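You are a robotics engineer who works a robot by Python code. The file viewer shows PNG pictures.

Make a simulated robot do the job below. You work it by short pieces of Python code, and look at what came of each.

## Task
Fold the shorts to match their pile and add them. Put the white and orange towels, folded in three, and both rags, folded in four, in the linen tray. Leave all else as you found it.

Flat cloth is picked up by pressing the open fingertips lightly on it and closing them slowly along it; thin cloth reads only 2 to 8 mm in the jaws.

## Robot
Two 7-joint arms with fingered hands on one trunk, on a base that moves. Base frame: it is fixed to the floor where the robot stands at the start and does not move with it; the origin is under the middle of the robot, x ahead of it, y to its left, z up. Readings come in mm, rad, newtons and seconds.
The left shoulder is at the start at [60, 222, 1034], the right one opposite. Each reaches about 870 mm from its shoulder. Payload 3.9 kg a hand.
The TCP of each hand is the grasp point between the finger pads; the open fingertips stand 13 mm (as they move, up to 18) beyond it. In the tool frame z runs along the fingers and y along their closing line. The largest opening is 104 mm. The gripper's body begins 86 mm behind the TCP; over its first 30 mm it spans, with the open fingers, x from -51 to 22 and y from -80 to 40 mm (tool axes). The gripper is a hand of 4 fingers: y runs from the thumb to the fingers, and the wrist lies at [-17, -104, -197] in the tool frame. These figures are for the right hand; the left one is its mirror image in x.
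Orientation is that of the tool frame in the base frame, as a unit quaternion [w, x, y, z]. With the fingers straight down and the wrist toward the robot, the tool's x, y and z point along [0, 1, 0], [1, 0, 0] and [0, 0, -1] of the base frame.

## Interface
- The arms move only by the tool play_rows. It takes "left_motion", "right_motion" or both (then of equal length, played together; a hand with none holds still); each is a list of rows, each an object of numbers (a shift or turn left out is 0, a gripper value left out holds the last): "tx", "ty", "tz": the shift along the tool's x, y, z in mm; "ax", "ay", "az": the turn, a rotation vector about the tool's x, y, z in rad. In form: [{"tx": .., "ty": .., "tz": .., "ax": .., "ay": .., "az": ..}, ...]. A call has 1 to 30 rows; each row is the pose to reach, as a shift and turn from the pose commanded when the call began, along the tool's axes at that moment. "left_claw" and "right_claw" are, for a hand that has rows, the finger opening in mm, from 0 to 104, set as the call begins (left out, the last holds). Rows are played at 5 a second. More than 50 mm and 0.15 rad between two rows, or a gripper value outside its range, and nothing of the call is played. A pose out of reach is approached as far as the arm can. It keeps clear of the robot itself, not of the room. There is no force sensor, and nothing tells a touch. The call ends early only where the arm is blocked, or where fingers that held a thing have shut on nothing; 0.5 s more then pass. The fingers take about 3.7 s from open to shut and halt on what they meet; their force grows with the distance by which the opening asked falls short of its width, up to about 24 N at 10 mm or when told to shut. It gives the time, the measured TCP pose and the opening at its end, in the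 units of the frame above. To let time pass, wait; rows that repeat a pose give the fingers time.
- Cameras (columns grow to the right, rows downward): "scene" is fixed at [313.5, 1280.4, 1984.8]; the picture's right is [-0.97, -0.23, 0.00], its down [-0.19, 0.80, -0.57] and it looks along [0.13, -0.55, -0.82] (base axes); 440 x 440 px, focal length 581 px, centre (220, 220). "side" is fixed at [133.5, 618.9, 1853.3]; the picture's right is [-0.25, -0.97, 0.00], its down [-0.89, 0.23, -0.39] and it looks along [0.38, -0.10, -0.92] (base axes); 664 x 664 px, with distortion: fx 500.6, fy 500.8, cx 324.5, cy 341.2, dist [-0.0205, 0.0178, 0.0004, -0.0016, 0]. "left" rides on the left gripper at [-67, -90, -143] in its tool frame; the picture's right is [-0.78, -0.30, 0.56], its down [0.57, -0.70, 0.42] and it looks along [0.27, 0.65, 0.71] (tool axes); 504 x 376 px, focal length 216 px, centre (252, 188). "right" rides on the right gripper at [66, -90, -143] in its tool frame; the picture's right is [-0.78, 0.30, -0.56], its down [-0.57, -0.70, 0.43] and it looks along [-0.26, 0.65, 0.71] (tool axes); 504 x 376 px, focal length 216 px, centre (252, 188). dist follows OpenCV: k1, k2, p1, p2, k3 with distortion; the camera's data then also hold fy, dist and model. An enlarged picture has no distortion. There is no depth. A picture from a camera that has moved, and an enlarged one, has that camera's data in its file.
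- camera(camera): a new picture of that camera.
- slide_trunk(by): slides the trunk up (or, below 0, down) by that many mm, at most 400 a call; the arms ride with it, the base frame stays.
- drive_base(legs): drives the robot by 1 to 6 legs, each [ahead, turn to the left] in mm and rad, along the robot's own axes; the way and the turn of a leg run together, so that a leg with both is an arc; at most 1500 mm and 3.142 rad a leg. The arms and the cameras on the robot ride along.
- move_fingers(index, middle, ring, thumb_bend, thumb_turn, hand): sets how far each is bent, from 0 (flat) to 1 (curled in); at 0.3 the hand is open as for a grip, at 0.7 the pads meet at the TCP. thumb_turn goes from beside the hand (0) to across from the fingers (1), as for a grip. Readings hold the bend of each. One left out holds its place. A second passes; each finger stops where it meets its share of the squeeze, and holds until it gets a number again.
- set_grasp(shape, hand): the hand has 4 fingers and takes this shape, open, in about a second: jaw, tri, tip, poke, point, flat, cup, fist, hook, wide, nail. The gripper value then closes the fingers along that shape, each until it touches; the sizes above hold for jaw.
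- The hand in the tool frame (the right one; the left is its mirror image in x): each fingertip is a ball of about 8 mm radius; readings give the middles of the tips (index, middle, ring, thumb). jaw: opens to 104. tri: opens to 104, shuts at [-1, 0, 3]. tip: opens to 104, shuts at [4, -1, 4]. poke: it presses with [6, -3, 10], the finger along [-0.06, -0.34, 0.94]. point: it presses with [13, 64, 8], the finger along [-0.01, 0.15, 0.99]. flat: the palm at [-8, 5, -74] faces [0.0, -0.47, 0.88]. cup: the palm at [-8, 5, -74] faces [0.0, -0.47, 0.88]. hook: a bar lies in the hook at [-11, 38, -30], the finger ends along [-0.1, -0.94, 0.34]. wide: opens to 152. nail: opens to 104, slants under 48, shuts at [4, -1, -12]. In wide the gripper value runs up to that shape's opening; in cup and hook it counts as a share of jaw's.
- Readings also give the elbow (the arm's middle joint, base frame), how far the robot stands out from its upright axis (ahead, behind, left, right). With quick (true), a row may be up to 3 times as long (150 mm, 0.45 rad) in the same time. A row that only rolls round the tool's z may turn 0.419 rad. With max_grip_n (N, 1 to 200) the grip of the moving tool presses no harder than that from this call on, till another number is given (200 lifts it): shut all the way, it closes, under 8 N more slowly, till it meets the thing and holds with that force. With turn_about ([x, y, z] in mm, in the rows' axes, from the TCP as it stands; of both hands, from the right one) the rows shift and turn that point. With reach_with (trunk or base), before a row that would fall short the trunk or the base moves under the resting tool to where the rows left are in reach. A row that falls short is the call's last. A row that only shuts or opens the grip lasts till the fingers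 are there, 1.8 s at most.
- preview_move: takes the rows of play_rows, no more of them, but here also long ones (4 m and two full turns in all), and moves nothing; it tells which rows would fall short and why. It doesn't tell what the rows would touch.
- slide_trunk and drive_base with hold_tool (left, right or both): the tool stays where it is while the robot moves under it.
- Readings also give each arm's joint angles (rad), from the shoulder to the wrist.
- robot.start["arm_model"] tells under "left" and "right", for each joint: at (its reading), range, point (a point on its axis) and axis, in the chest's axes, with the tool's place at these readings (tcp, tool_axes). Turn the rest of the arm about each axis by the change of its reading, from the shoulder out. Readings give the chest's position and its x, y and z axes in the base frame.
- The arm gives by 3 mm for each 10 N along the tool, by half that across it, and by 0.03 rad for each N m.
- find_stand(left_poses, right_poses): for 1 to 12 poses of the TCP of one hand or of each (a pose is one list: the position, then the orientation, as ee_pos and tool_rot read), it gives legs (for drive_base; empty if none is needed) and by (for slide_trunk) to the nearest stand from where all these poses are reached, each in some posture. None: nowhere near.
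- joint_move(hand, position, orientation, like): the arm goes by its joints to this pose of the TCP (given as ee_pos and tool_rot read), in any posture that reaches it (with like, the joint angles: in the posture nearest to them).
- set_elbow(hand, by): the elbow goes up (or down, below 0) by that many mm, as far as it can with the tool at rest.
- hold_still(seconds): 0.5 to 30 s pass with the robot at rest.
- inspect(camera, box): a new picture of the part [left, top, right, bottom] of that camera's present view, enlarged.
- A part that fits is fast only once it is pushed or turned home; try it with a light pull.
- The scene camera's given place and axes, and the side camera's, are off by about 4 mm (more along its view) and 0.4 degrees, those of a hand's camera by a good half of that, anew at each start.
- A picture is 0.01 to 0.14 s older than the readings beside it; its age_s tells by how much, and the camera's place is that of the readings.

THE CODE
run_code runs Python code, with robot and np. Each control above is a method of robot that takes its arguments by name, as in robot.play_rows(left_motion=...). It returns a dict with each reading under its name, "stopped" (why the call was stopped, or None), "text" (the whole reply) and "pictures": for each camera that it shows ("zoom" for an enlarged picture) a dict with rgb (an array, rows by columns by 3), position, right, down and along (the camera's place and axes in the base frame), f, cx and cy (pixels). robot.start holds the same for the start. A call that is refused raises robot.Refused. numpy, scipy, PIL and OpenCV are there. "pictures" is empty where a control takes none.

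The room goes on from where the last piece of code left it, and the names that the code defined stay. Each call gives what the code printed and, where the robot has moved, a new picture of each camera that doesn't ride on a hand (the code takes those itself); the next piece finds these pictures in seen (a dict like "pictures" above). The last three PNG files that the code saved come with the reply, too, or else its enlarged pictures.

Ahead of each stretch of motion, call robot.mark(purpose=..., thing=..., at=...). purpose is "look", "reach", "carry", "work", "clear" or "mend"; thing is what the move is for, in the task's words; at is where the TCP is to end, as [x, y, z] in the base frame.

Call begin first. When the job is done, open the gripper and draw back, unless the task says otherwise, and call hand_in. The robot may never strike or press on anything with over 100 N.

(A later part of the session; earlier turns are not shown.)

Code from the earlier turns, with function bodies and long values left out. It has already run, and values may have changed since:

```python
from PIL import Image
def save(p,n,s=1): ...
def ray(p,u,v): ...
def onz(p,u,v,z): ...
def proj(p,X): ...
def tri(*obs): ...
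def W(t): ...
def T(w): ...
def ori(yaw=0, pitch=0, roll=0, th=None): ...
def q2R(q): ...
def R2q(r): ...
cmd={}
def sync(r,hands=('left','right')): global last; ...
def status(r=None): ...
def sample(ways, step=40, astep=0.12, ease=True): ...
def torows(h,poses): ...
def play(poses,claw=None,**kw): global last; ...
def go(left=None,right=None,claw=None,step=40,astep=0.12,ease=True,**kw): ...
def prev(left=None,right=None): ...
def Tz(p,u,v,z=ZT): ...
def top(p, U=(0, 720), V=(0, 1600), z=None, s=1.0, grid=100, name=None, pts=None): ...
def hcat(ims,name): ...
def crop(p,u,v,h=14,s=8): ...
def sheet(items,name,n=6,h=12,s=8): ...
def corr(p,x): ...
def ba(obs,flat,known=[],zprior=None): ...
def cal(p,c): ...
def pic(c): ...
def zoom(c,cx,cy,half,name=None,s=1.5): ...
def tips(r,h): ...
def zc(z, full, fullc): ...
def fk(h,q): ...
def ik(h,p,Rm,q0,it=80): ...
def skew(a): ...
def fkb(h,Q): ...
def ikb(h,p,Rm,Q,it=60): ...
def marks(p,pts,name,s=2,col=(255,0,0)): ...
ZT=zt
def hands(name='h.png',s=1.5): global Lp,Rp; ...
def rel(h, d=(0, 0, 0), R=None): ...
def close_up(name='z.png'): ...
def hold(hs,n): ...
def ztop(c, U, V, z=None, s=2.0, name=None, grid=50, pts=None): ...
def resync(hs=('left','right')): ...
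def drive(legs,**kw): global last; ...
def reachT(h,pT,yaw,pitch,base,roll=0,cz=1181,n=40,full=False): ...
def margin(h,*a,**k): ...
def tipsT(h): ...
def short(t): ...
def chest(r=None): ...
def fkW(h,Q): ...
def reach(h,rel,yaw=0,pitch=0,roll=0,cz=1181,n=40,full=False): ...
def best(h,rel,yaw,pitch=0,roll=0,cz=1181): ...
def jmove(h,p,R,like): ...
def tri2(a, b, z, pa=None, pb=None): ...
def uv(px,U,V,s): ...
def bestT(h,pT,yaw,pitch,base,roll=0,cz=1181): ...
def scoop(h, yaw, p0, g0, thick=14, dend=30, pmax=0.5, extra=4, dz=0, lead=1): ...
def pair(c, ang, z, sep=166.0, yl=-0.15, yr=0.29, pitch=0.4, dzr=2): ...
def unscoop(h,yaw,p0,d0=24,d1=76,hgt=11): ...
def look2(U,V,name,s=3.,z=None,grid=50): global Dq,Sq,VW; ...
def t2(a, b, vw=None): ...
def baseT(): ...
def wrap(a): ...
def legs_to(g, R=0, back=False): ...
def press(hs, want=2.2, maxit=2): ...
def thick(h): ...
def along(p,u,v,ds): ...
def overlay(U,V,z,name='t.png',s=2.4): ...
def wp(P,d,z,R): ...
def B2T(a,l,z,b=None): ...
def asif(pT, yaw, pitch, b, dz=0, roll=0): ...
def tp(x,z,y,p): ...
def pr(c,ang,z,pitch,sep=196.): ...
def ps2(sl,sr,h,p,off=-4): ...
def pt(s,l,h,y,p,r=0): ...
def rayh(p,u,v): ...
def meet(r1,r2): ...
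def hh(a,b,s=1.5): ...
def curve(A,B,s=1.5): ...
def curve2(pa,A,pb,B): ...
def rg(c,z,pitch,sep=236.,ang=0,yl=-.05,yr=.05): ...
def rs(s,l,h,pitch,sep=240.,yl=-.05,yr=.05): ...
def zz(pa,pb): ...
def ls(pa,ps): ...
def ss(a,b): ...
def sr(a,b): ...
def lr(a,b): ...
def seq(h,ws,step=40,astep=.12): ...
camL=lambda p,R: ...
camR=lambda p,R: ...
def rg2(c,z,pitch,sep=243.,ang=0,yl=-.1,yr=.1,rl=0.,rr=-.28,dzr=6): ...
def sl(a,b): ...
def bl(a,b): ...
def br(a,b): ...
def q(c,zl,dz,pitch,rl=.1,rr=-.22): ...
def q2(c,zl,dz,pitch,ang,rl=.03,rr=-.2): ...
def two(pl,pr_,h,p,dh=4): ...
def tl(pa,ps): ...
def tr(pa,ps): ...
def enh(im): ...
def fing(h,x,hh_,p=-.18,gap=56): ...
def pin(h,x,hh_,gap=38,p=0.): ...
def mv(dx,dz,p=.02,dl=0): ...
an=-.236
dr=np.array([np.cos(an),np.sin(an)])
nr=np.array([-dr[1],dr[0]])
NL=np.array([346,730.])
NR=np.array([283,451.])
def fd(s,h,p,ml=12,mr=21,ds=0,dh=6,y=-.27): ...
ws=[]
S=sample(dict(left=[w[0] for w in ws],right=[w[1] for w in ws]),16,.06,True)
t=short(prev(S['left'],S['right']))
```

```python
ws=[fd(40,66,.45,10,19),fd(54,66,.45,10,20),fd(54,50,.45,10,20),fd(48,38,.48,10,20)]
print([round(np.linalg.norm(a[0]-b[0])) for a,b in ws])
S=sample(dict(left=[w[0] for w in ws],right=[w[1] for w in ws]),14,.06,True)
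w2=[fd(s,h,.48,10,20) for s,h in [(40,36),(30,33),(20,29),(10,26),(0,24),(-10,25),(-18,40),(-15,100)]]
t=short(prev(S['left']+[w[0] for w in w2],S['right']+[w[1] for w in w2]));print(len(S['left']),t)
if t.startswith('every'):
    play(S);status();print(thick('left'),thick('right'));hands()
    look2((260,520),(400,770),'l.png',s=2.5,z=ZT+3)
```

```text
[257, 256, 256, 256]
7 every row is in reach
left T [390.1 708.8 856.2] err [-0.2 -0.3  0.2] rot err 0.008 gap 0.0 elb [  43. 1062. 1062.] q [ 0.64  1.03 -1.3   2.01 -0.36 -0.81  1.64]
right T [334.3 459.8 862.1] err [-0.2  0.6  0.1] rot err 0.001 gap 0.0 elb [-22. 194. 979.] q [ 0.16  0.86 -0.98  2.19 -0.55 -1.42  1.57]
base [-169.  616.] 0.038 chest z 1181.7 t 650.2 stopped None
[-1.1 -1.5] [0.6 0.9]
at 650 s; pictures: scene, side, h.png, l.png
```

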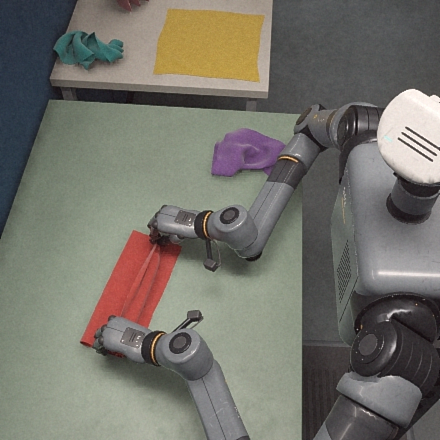

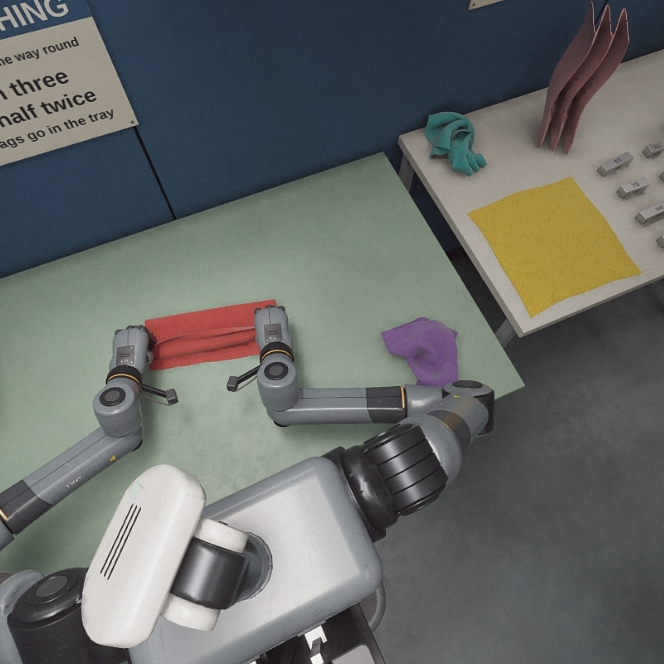

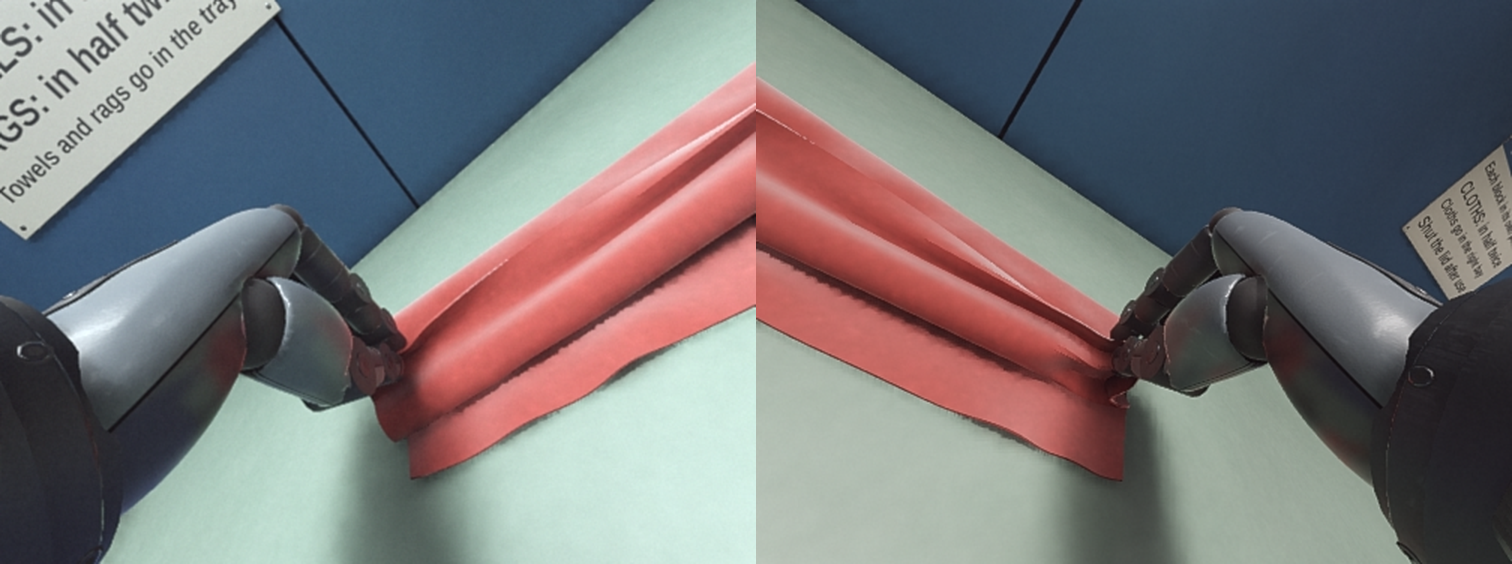

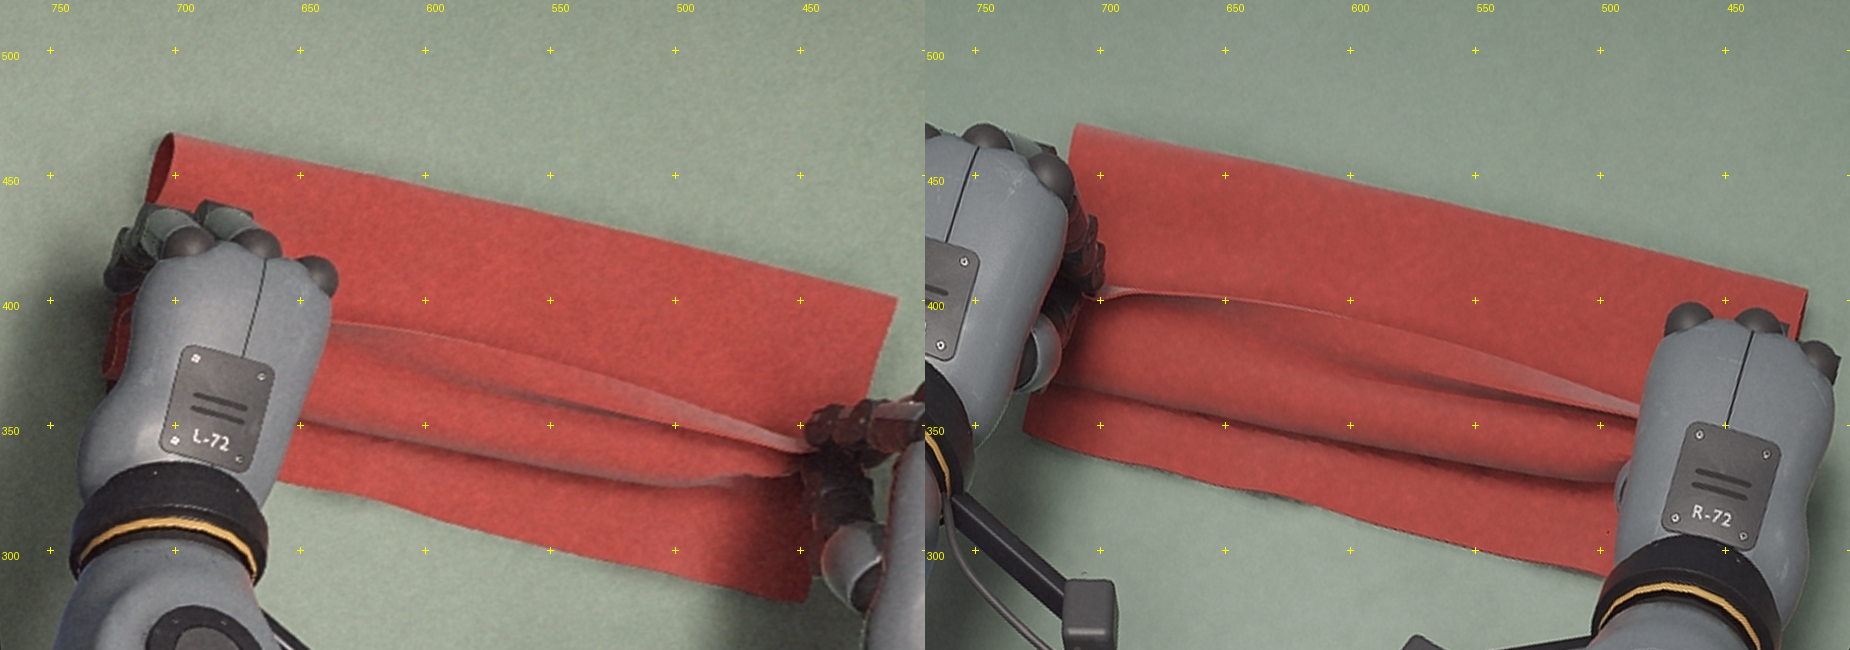

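```python
ws=[fd(75,85,.35,10,19),fd(122,122,.2,10,18),fd(135,105,.22,10,18),fd(105,78,.3,10,18),fd(58,46,.42,10,18),fd(28,32,.48,10,18,3)]
print([round(np.linalg.norm(a[0]-b[0])) for a,b in ws])
S=sample(dict(left=[w[0] for w in ws],right=[w[1] for w in ws]),22,.06,True)
t=short(prev(S['left'],S['right']));print(len(S['left']),t)
if t.startswith('every'):
    play(S);status();print(thick('left'),thick('right'));hands()
    look2((260,520),(400,770),'l.png',s=2.5,z=ZT+3)
```

```text
[257, 258, 258, 258, 258, 258]
14 every row is in reach
left T [371.  713.4 850.3] err [ 0.2 -0.4  0.3] rot err 0.009 gap 0.0 elb [  30. 1068. 1059.] q [ 0.59  1.06 -1.29  2.05 -0.4  -0.82  1.65]
right T [316.8 462.5 856.6] err [-0.8  1.1  0.6] rot err 0.006 gap 0.0 elb [-32. 194. 977.] q [ 0.13  0.86 -1.    2.21 -0.59 -1.43  1.58]
base [-169.  616.] 0.038 chest z 1181.1 t 653.4 stopped None
[-1.1 -1.5] [0.6 0.9]
at 653 s; pictures: scene, side, h.png, l.png
```

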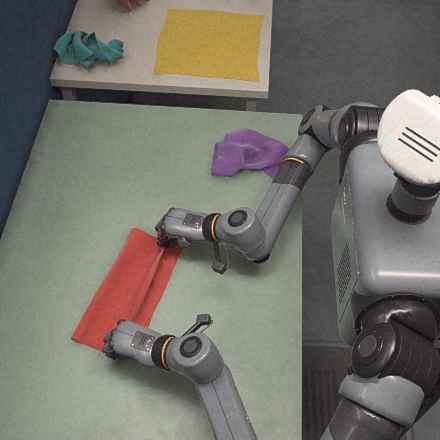

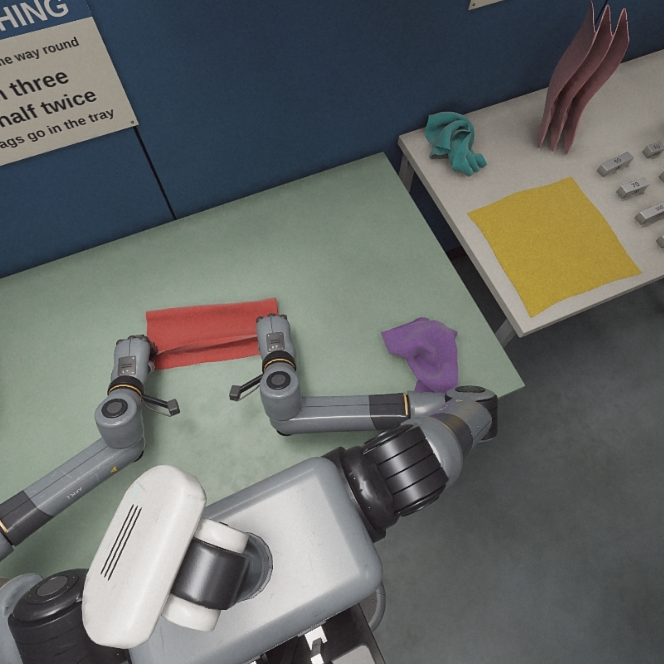

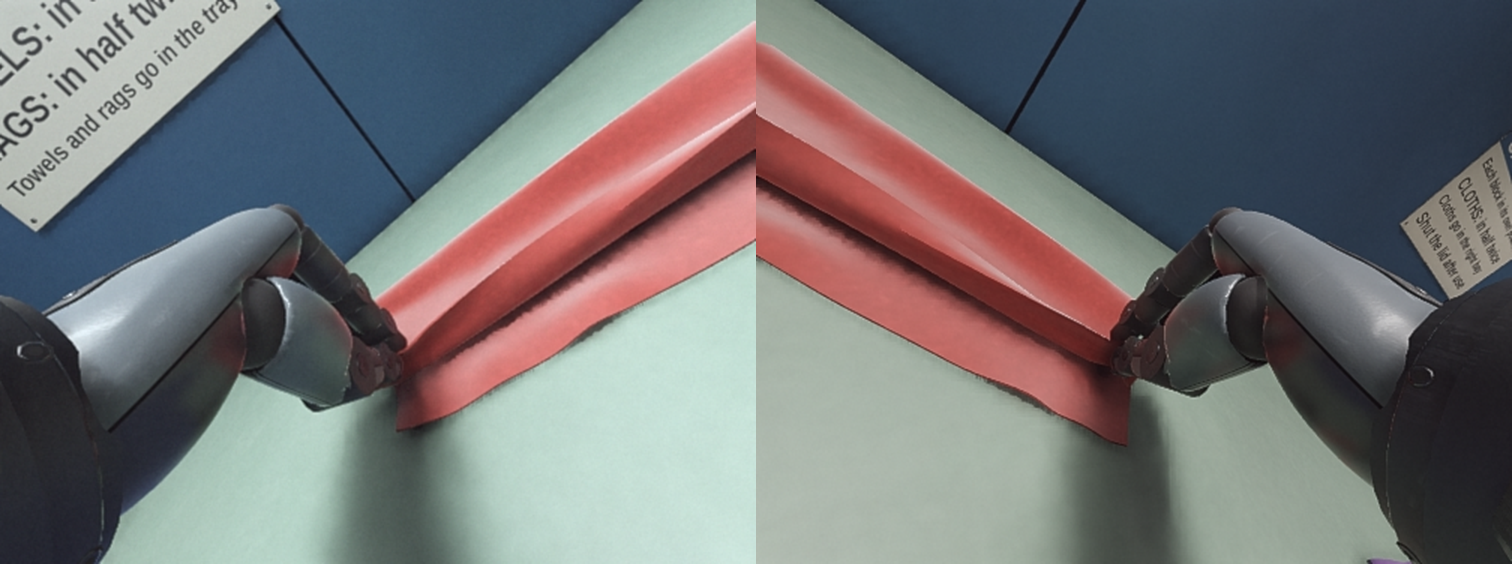

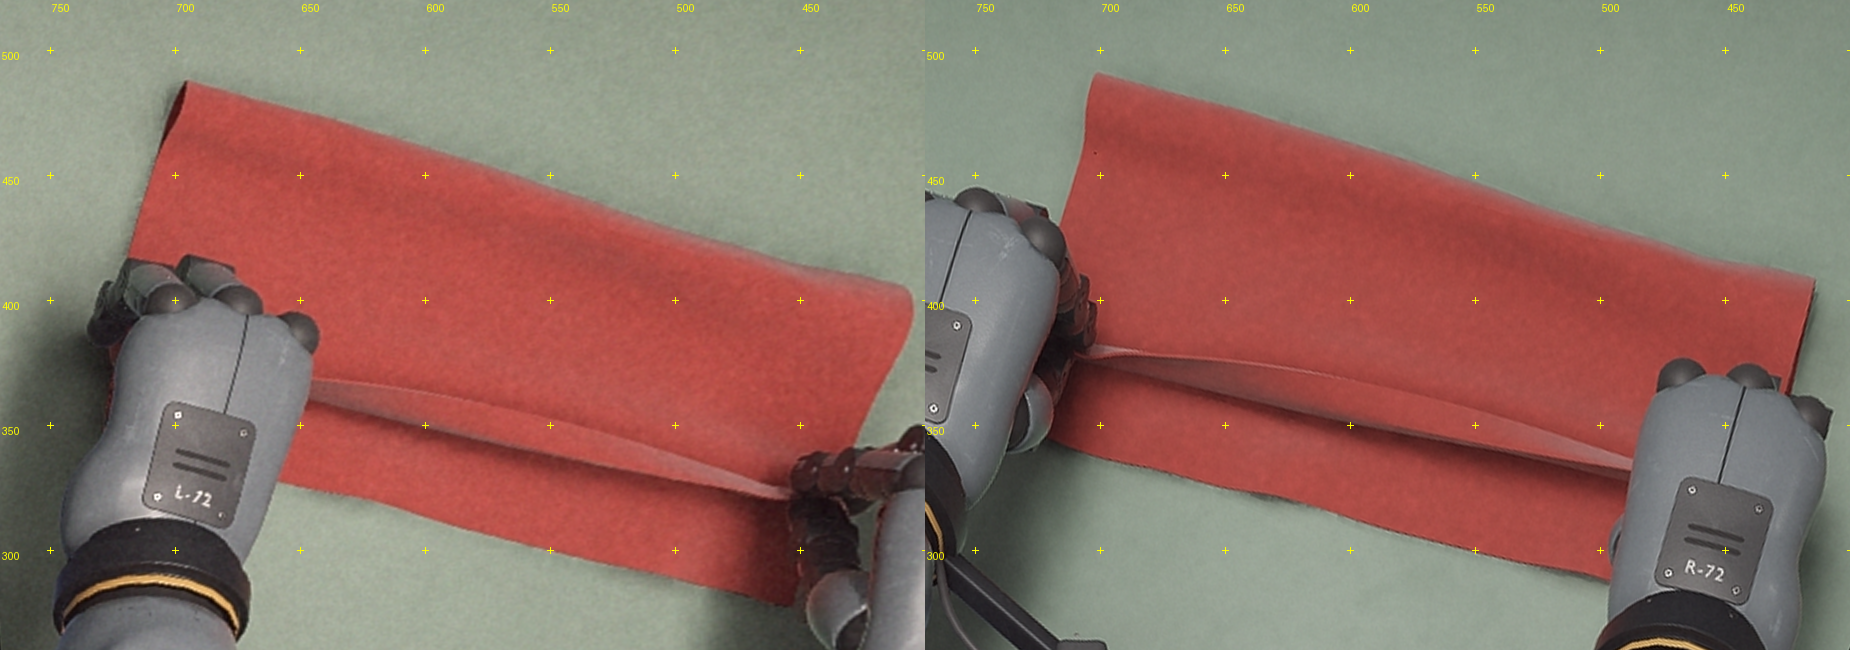

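```python
import inspect as _i
status()
```

```text
left T [371.  713.4 850.3] err [ 0.2 -0.4  0.3] rot err 0.009 gap 0.0 elb [  30. 1068. 1059.] q [ 0.59  1.06 -1.29  2.05 -0.4  -0.82  1.65]
right T [316.8 462.5 856.6] err [-0.8  1.1  0.6] rot err 0.006 gap 0.0 elb [-32. 194. 977.] q [ 0.13  0.86 -1.    2.21 -0.59 -1.43  1.58]
base [-169.  616.] 0.038 chest z 1181.1 t 653.4 stopped None
at 653 s; pictures: none, as the robot has not moved
```

```python
hands('h.png')
look2(400,570,'a.png',s=2.2)
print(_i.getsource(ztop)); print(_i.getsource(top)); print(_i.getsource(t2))
print(NL,NR,dr,nr)
```

```text
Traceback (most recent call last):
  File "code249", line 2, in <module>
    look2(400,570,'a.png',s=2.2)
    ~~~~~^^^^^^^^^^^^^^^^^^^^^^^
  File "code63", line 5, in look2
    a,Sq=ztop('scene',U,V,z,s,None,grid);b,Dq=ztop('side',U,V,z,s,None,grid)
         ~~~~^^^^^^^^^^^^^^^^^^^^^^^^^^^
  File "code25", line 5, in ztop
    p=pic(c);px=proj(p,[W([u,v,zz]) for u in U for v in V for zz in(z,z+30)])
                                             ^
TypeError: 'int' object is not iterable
at 653 s; pictures: h.png
```

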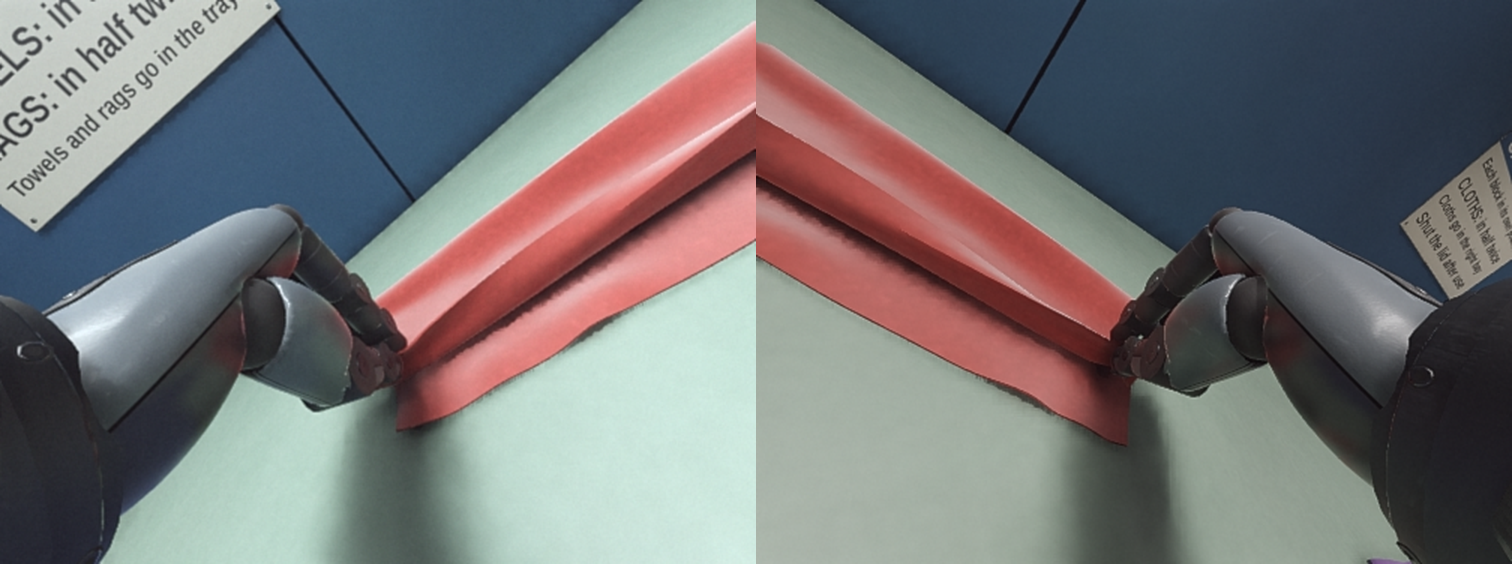

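```python
look2((230,560),(370,800),'a.png',s=2.4)
print(NL,NR,dr,nr, tipsT('left'),tipsT('right'))
```

```text
[346. 730.] [283. 451.] [ 0.97228101 -0.23381538] [0.23381538 0.97228101] [[371. 705. 848.]
 [376. 723. 847.]
 [380. 741. 851.]
 [366. 716. 844.]] [[325. 467. 854.]
 [318. 451. 853.]
 [310. 434. 857.]
 [311. 464. 849.]]
at 653 s; pictures: none, as the robot has not moved
```

View /workdir/runs/start0/a.png

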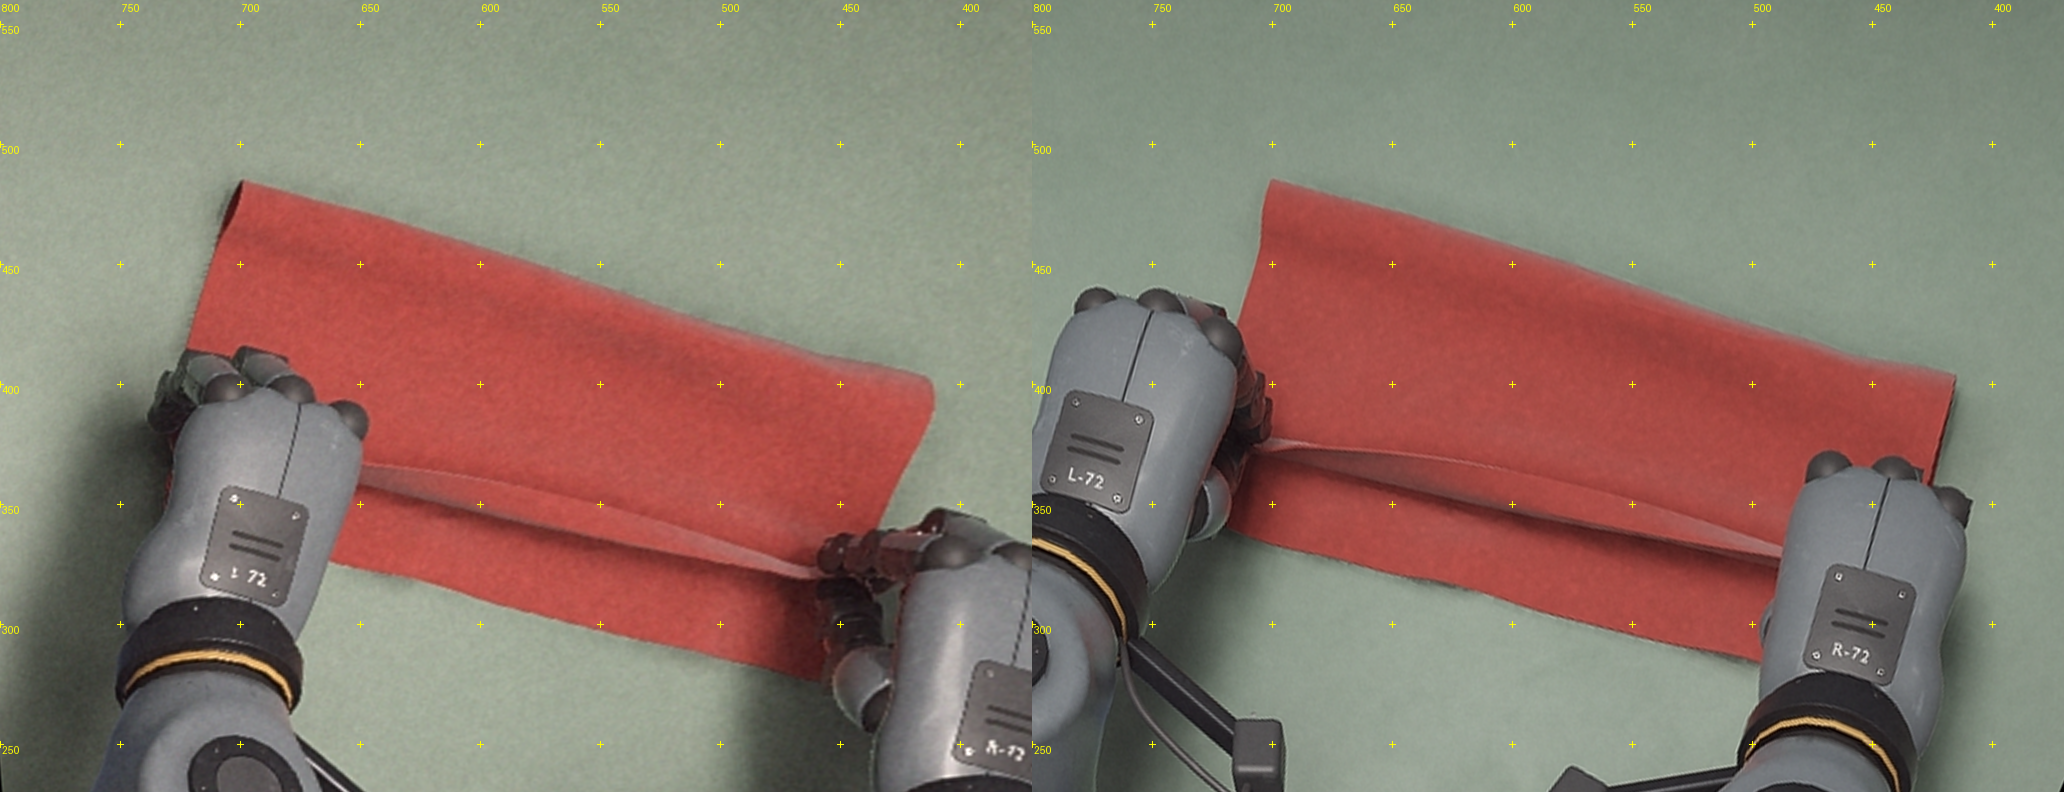

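```python
robot.mark(purpose='mend',thing='red rag',at=[float(x) for x in fd(15,27,.48,10,18,3)[0][0]])
ws=[fd(21,30,.48,10,18,3),fd(15,27,.48,10,18.5,3)]
play({'left':[w[0] for w in ws],'right':[w[1] for w in ws]})
status();hands('h.png');close_up('z.png')
```

```text
left T [358.4 716.6 844.8] err [ 0.2 -0.1 -0.2] rot err 0.003 gap 0.0 elb [  20. 1072. 1057.] q [ 0.55  1.08 -1.29  2.08 -0.45 -0.83  1.67]
right T [303.6 465.5 851.7] err [-1.4  0.5  0.7] rot err 0.006 gap 0.0 elb [-40. 194. 975.] q [ 0.1   0.86 -1.02  2.22 -0.63 -1.44  1.59]
base [-169.  616.] 0.038 chest z 1181.1 t 654.3 stopped None
at 654 s; pictures: scene, side, h.png, z.png
```

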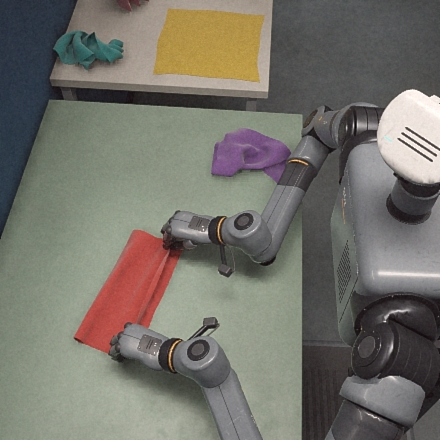

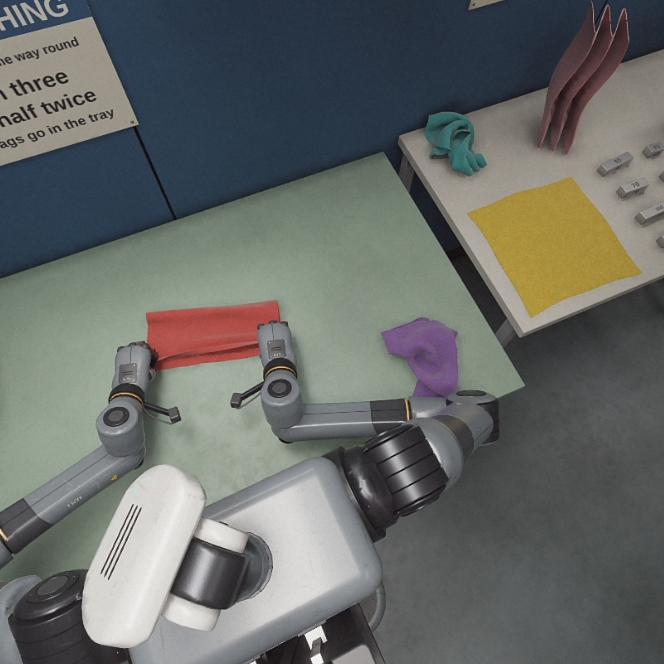

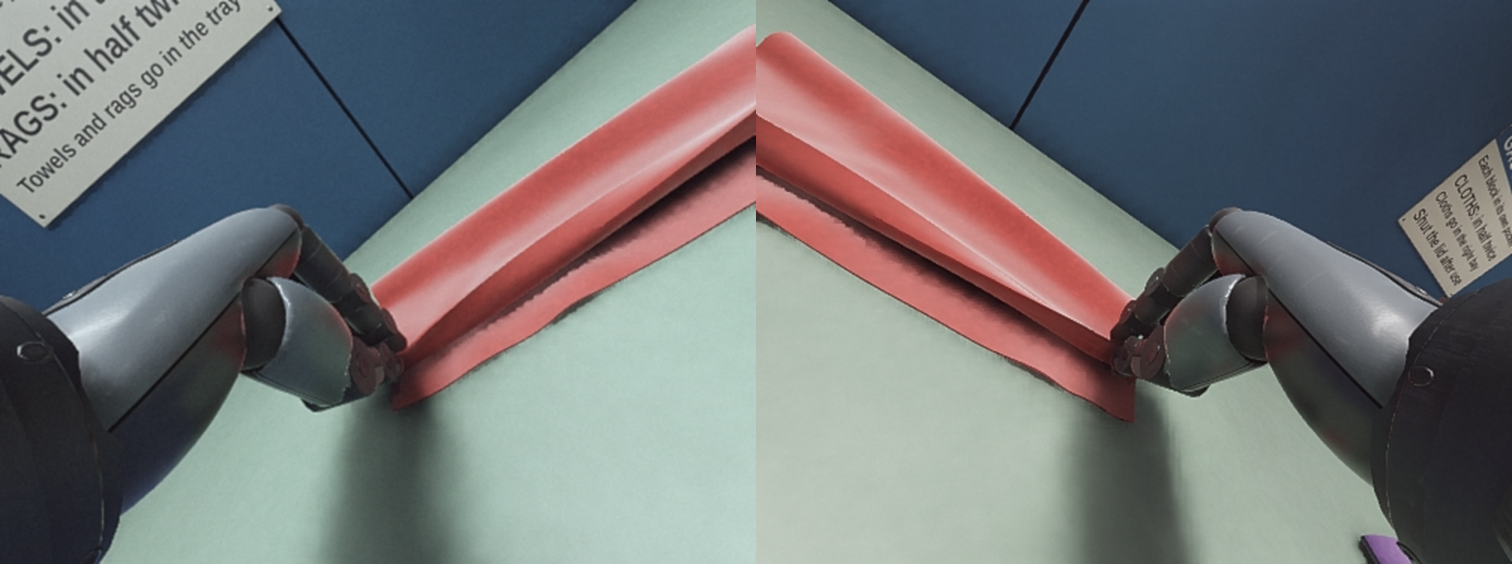

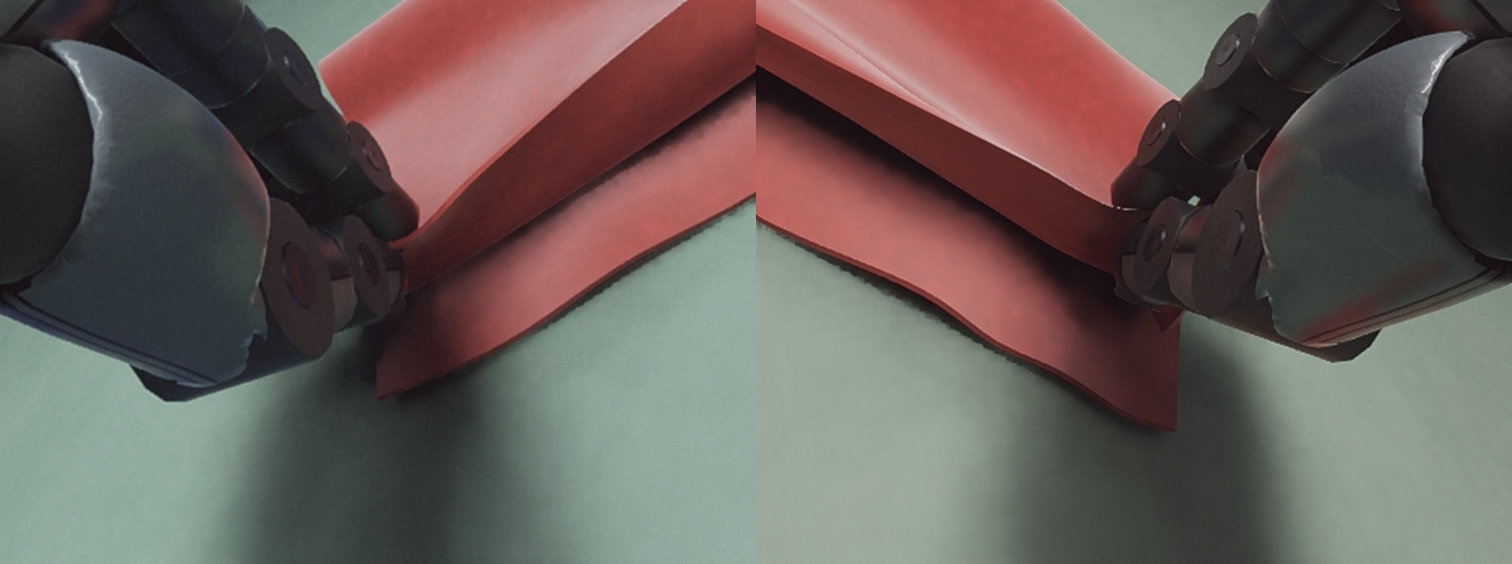

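```python
robot.mark(purpose='clear',thing='red rag',at=[float(x) for x in fd(-25,70,.4,10,18,3)[0][0]])
ws=[fd(14,26,.48,10,18.5,3),fd(12,25,.48,10,18.5,3),fd(8,24,.48,10,18.5,3),fd(2,24,.48,10,18.5,3),fd(-6,24,.48,10,18.5,3),fd(-14,25,.48,10,18.5,3),fd(-20,32,.46,10,18.5,3),fd(-22,50,.42,10,18.5,3),fd(-20,70,.38,10,18.5,3)]
print(short(prev([w[0] for w in ws],[w[1] for w in ws])))
```

```text
every row is in reach
at 654 s; pictures: scene, side
```

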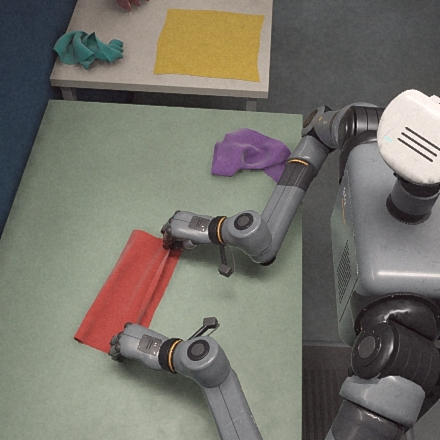

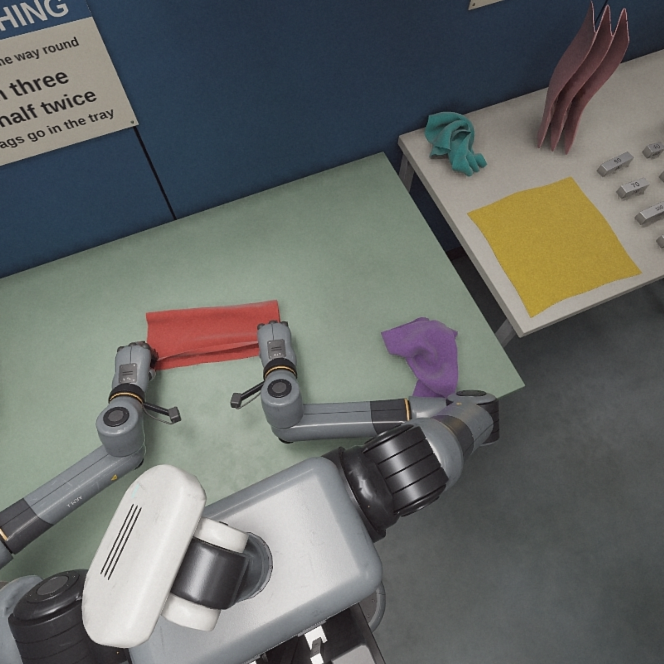

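```python
ws=[fd(14,26,.48,10,18.5,3),fd(11,25.5,.48,10,18.5,3),fd(6,25,.48,10,18.5,3),fd(-1,25,.48,10,18.5,3),fd(-9,25,.48,10,18.5,3),fd(-17,26,.48,10,18.5,3),fd(-23,33,.46,10,18.5,3),fd(-24,52,.42,10,18.5,3),fd(-20,72,.38,10,18.5,3)]
play({'left':[w[0] for w in ws],'right':[w[1] for w in ws]},claw=dict(left=16,right=16))
status();hands('h.png');look2((230,540),(380,780),'a.png',s=2.2)
```

```text
left T [324.6 725.1 890.6] err [0.4 0.2 0.6] rot err 0.001 gap 17.2 elb [  16. 1092. 1100.] q [ 0.62  1.23 -1.29  2.32 -0.2  -0.93  1.55]
right T [270.1 473.3 896.7] err [-0.7  0.3  0.7] rot err 0.006 gap 17.2 elb [-41. 196. 972.] q [ 0.09  0.84 -0.99  2.42 -0.52 -1.61  1.44]
base [-169.  616.] 0.038 chest z 1181.0 t 656.5 stopped None
at 656 s; pictures: scene, side, h.png, a.png
```

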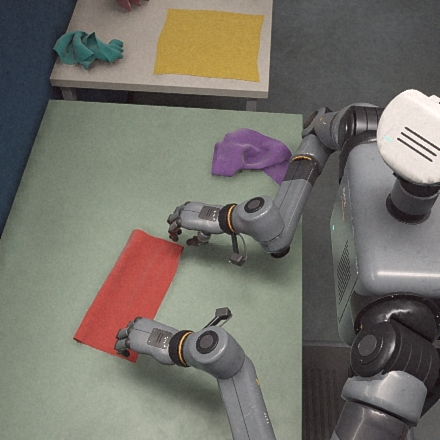

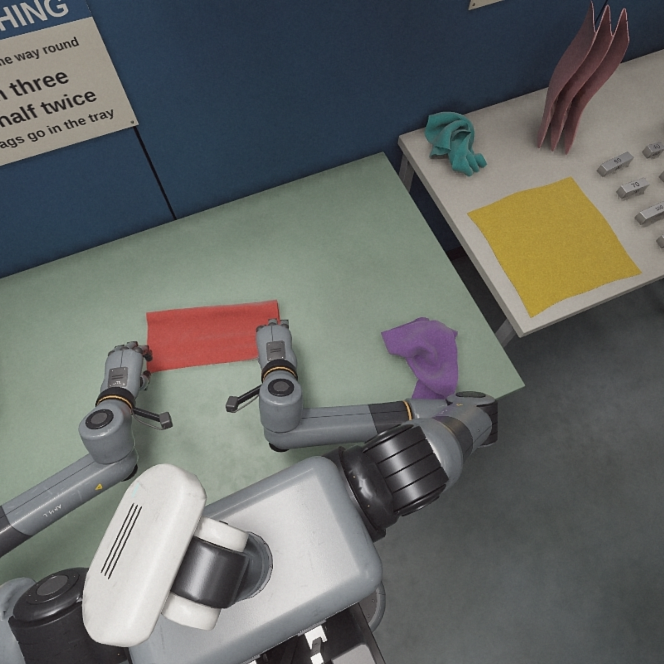

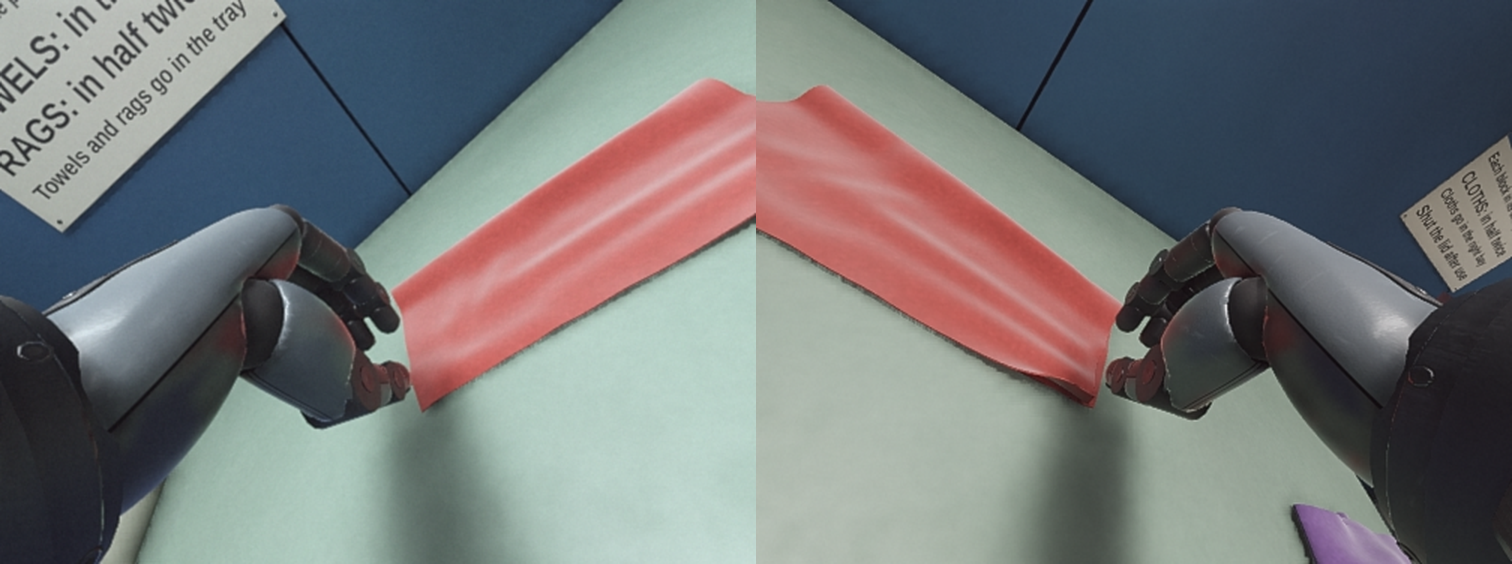

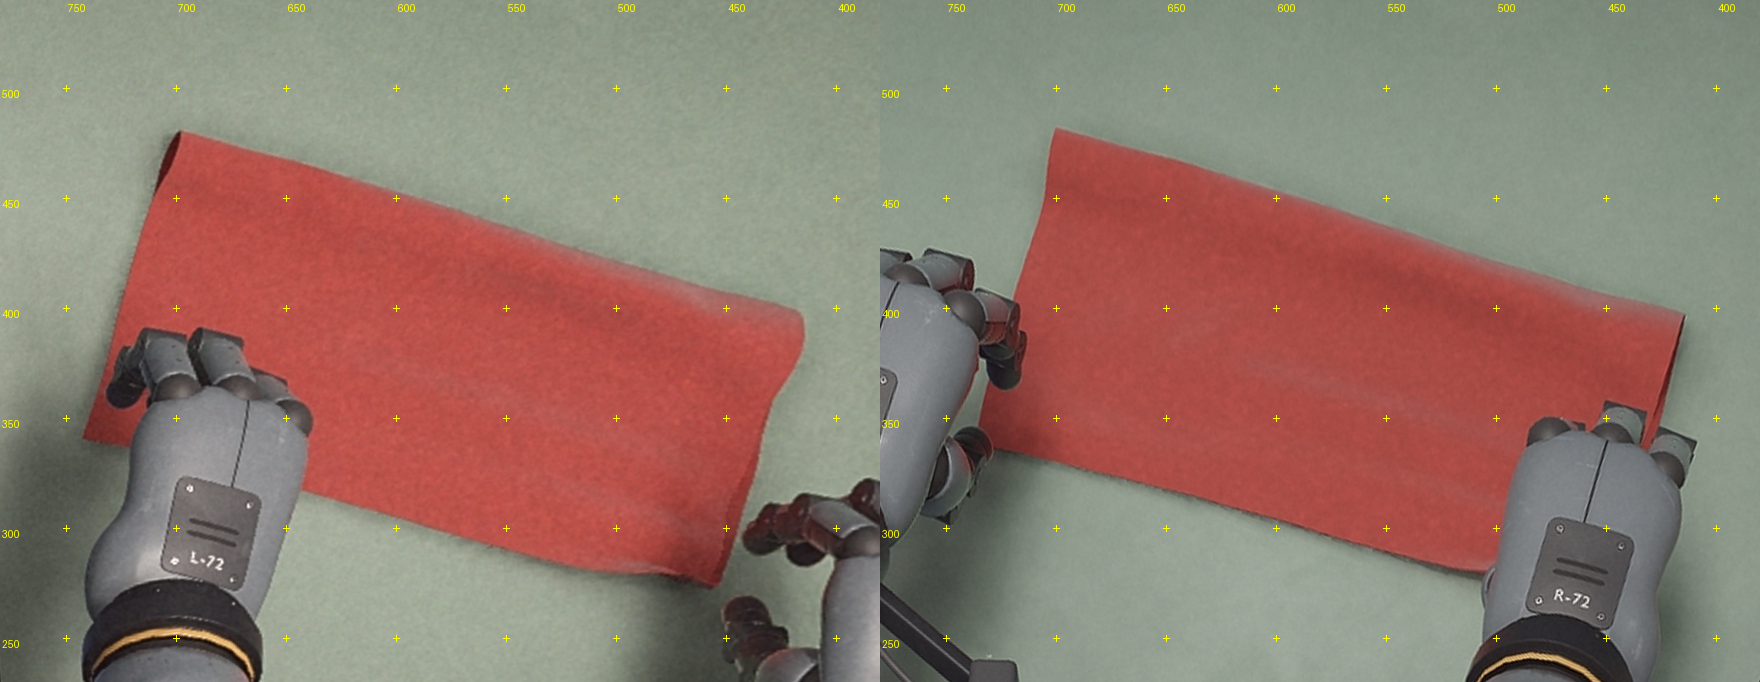

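```python
a=zoom('left',275,235,60);b=zoom('right',205,235,60)
hcat([Image.fromarray(p['rgb']).resize((756,564),Image.LANCZOS) for p in(a,b)],'z.png')
look2((250,430),(380,520),'a.png',s=5,grid=20)
look2((320,500),(660,780),'b.png',s=5,grid=20)
```

```text
at 656 s; pictures: z.png, a.png, b.png
```

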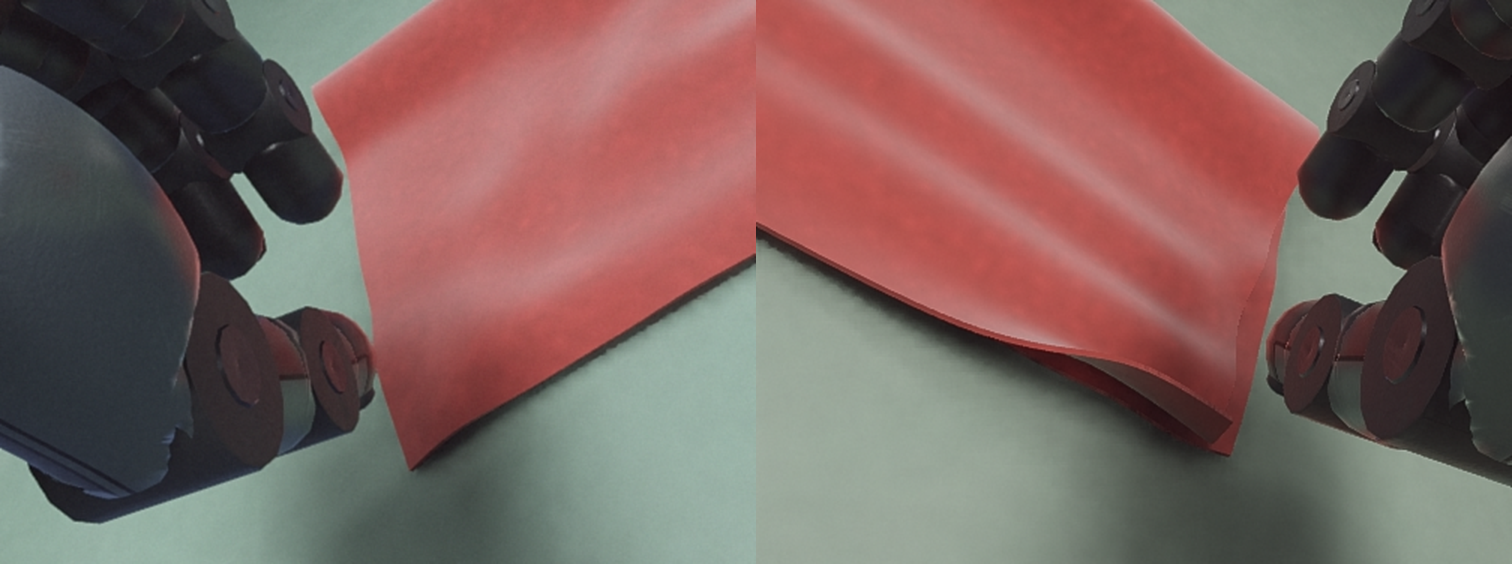

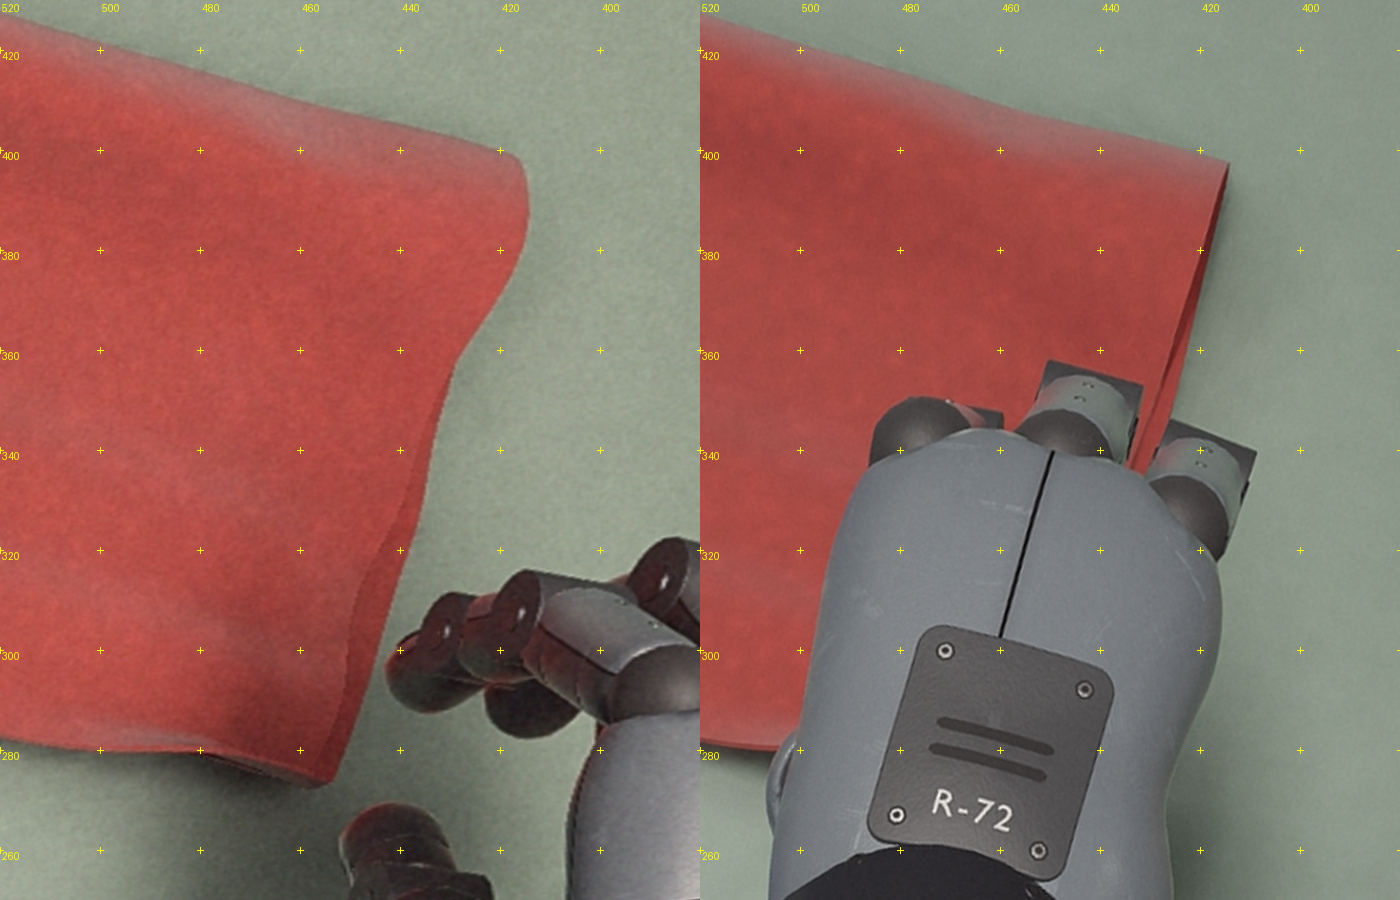

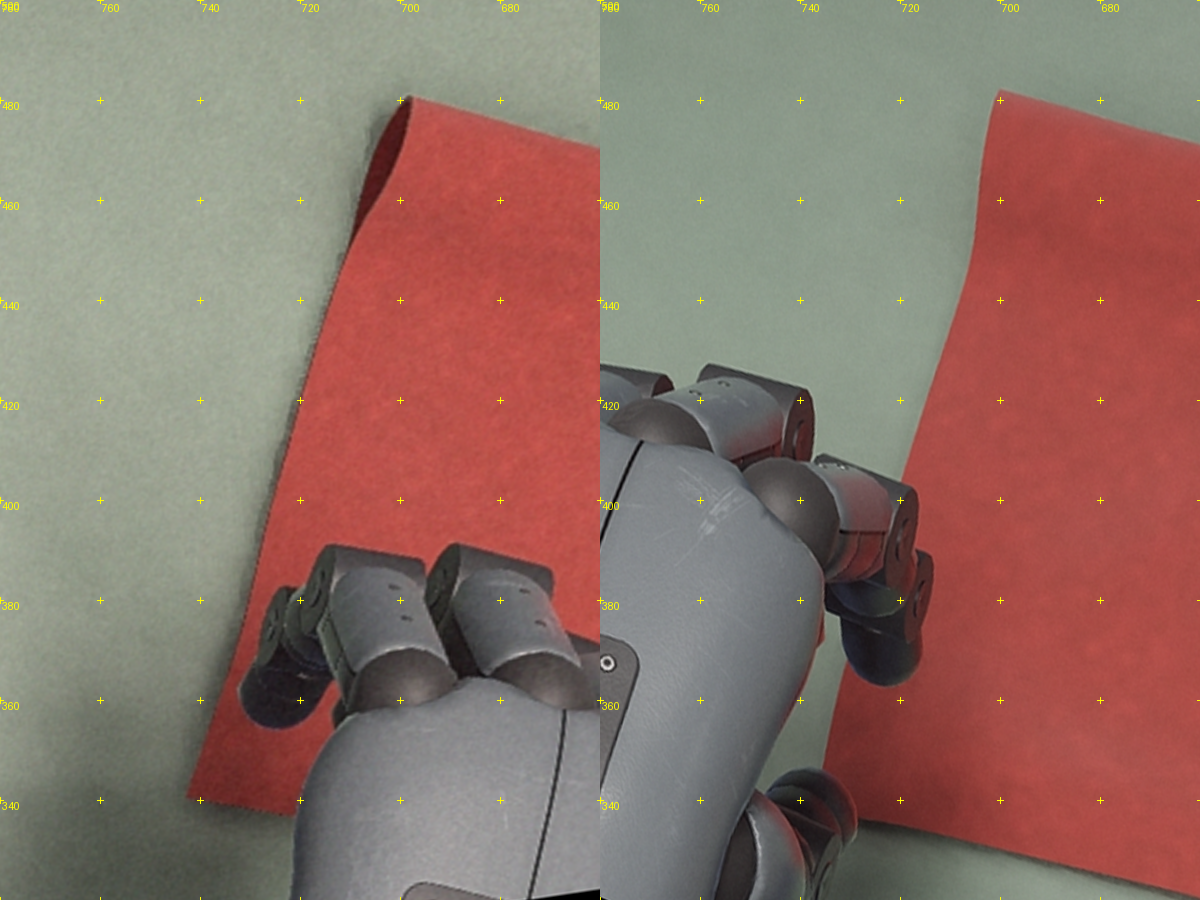

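```python
b=zoom('right',208,255,26)
im=b['rgb'].astype(float);im=np.clip((im/255)**.6*255,0,255).astype(np.uint8)
Image.fromarray(im).resize((1260,940),Image.LANCZOS).save('z.png')
Zr=b
def onz(p,u,v,z):
    o,d=rayh(p,u,v);return T(o+d*(z-o[2])/d[2]).round(0)
look2((255,325),(430,520),'a.png',s=9,grid=20)
```

```text
at 656 s; pictures: z.png, a.png
```

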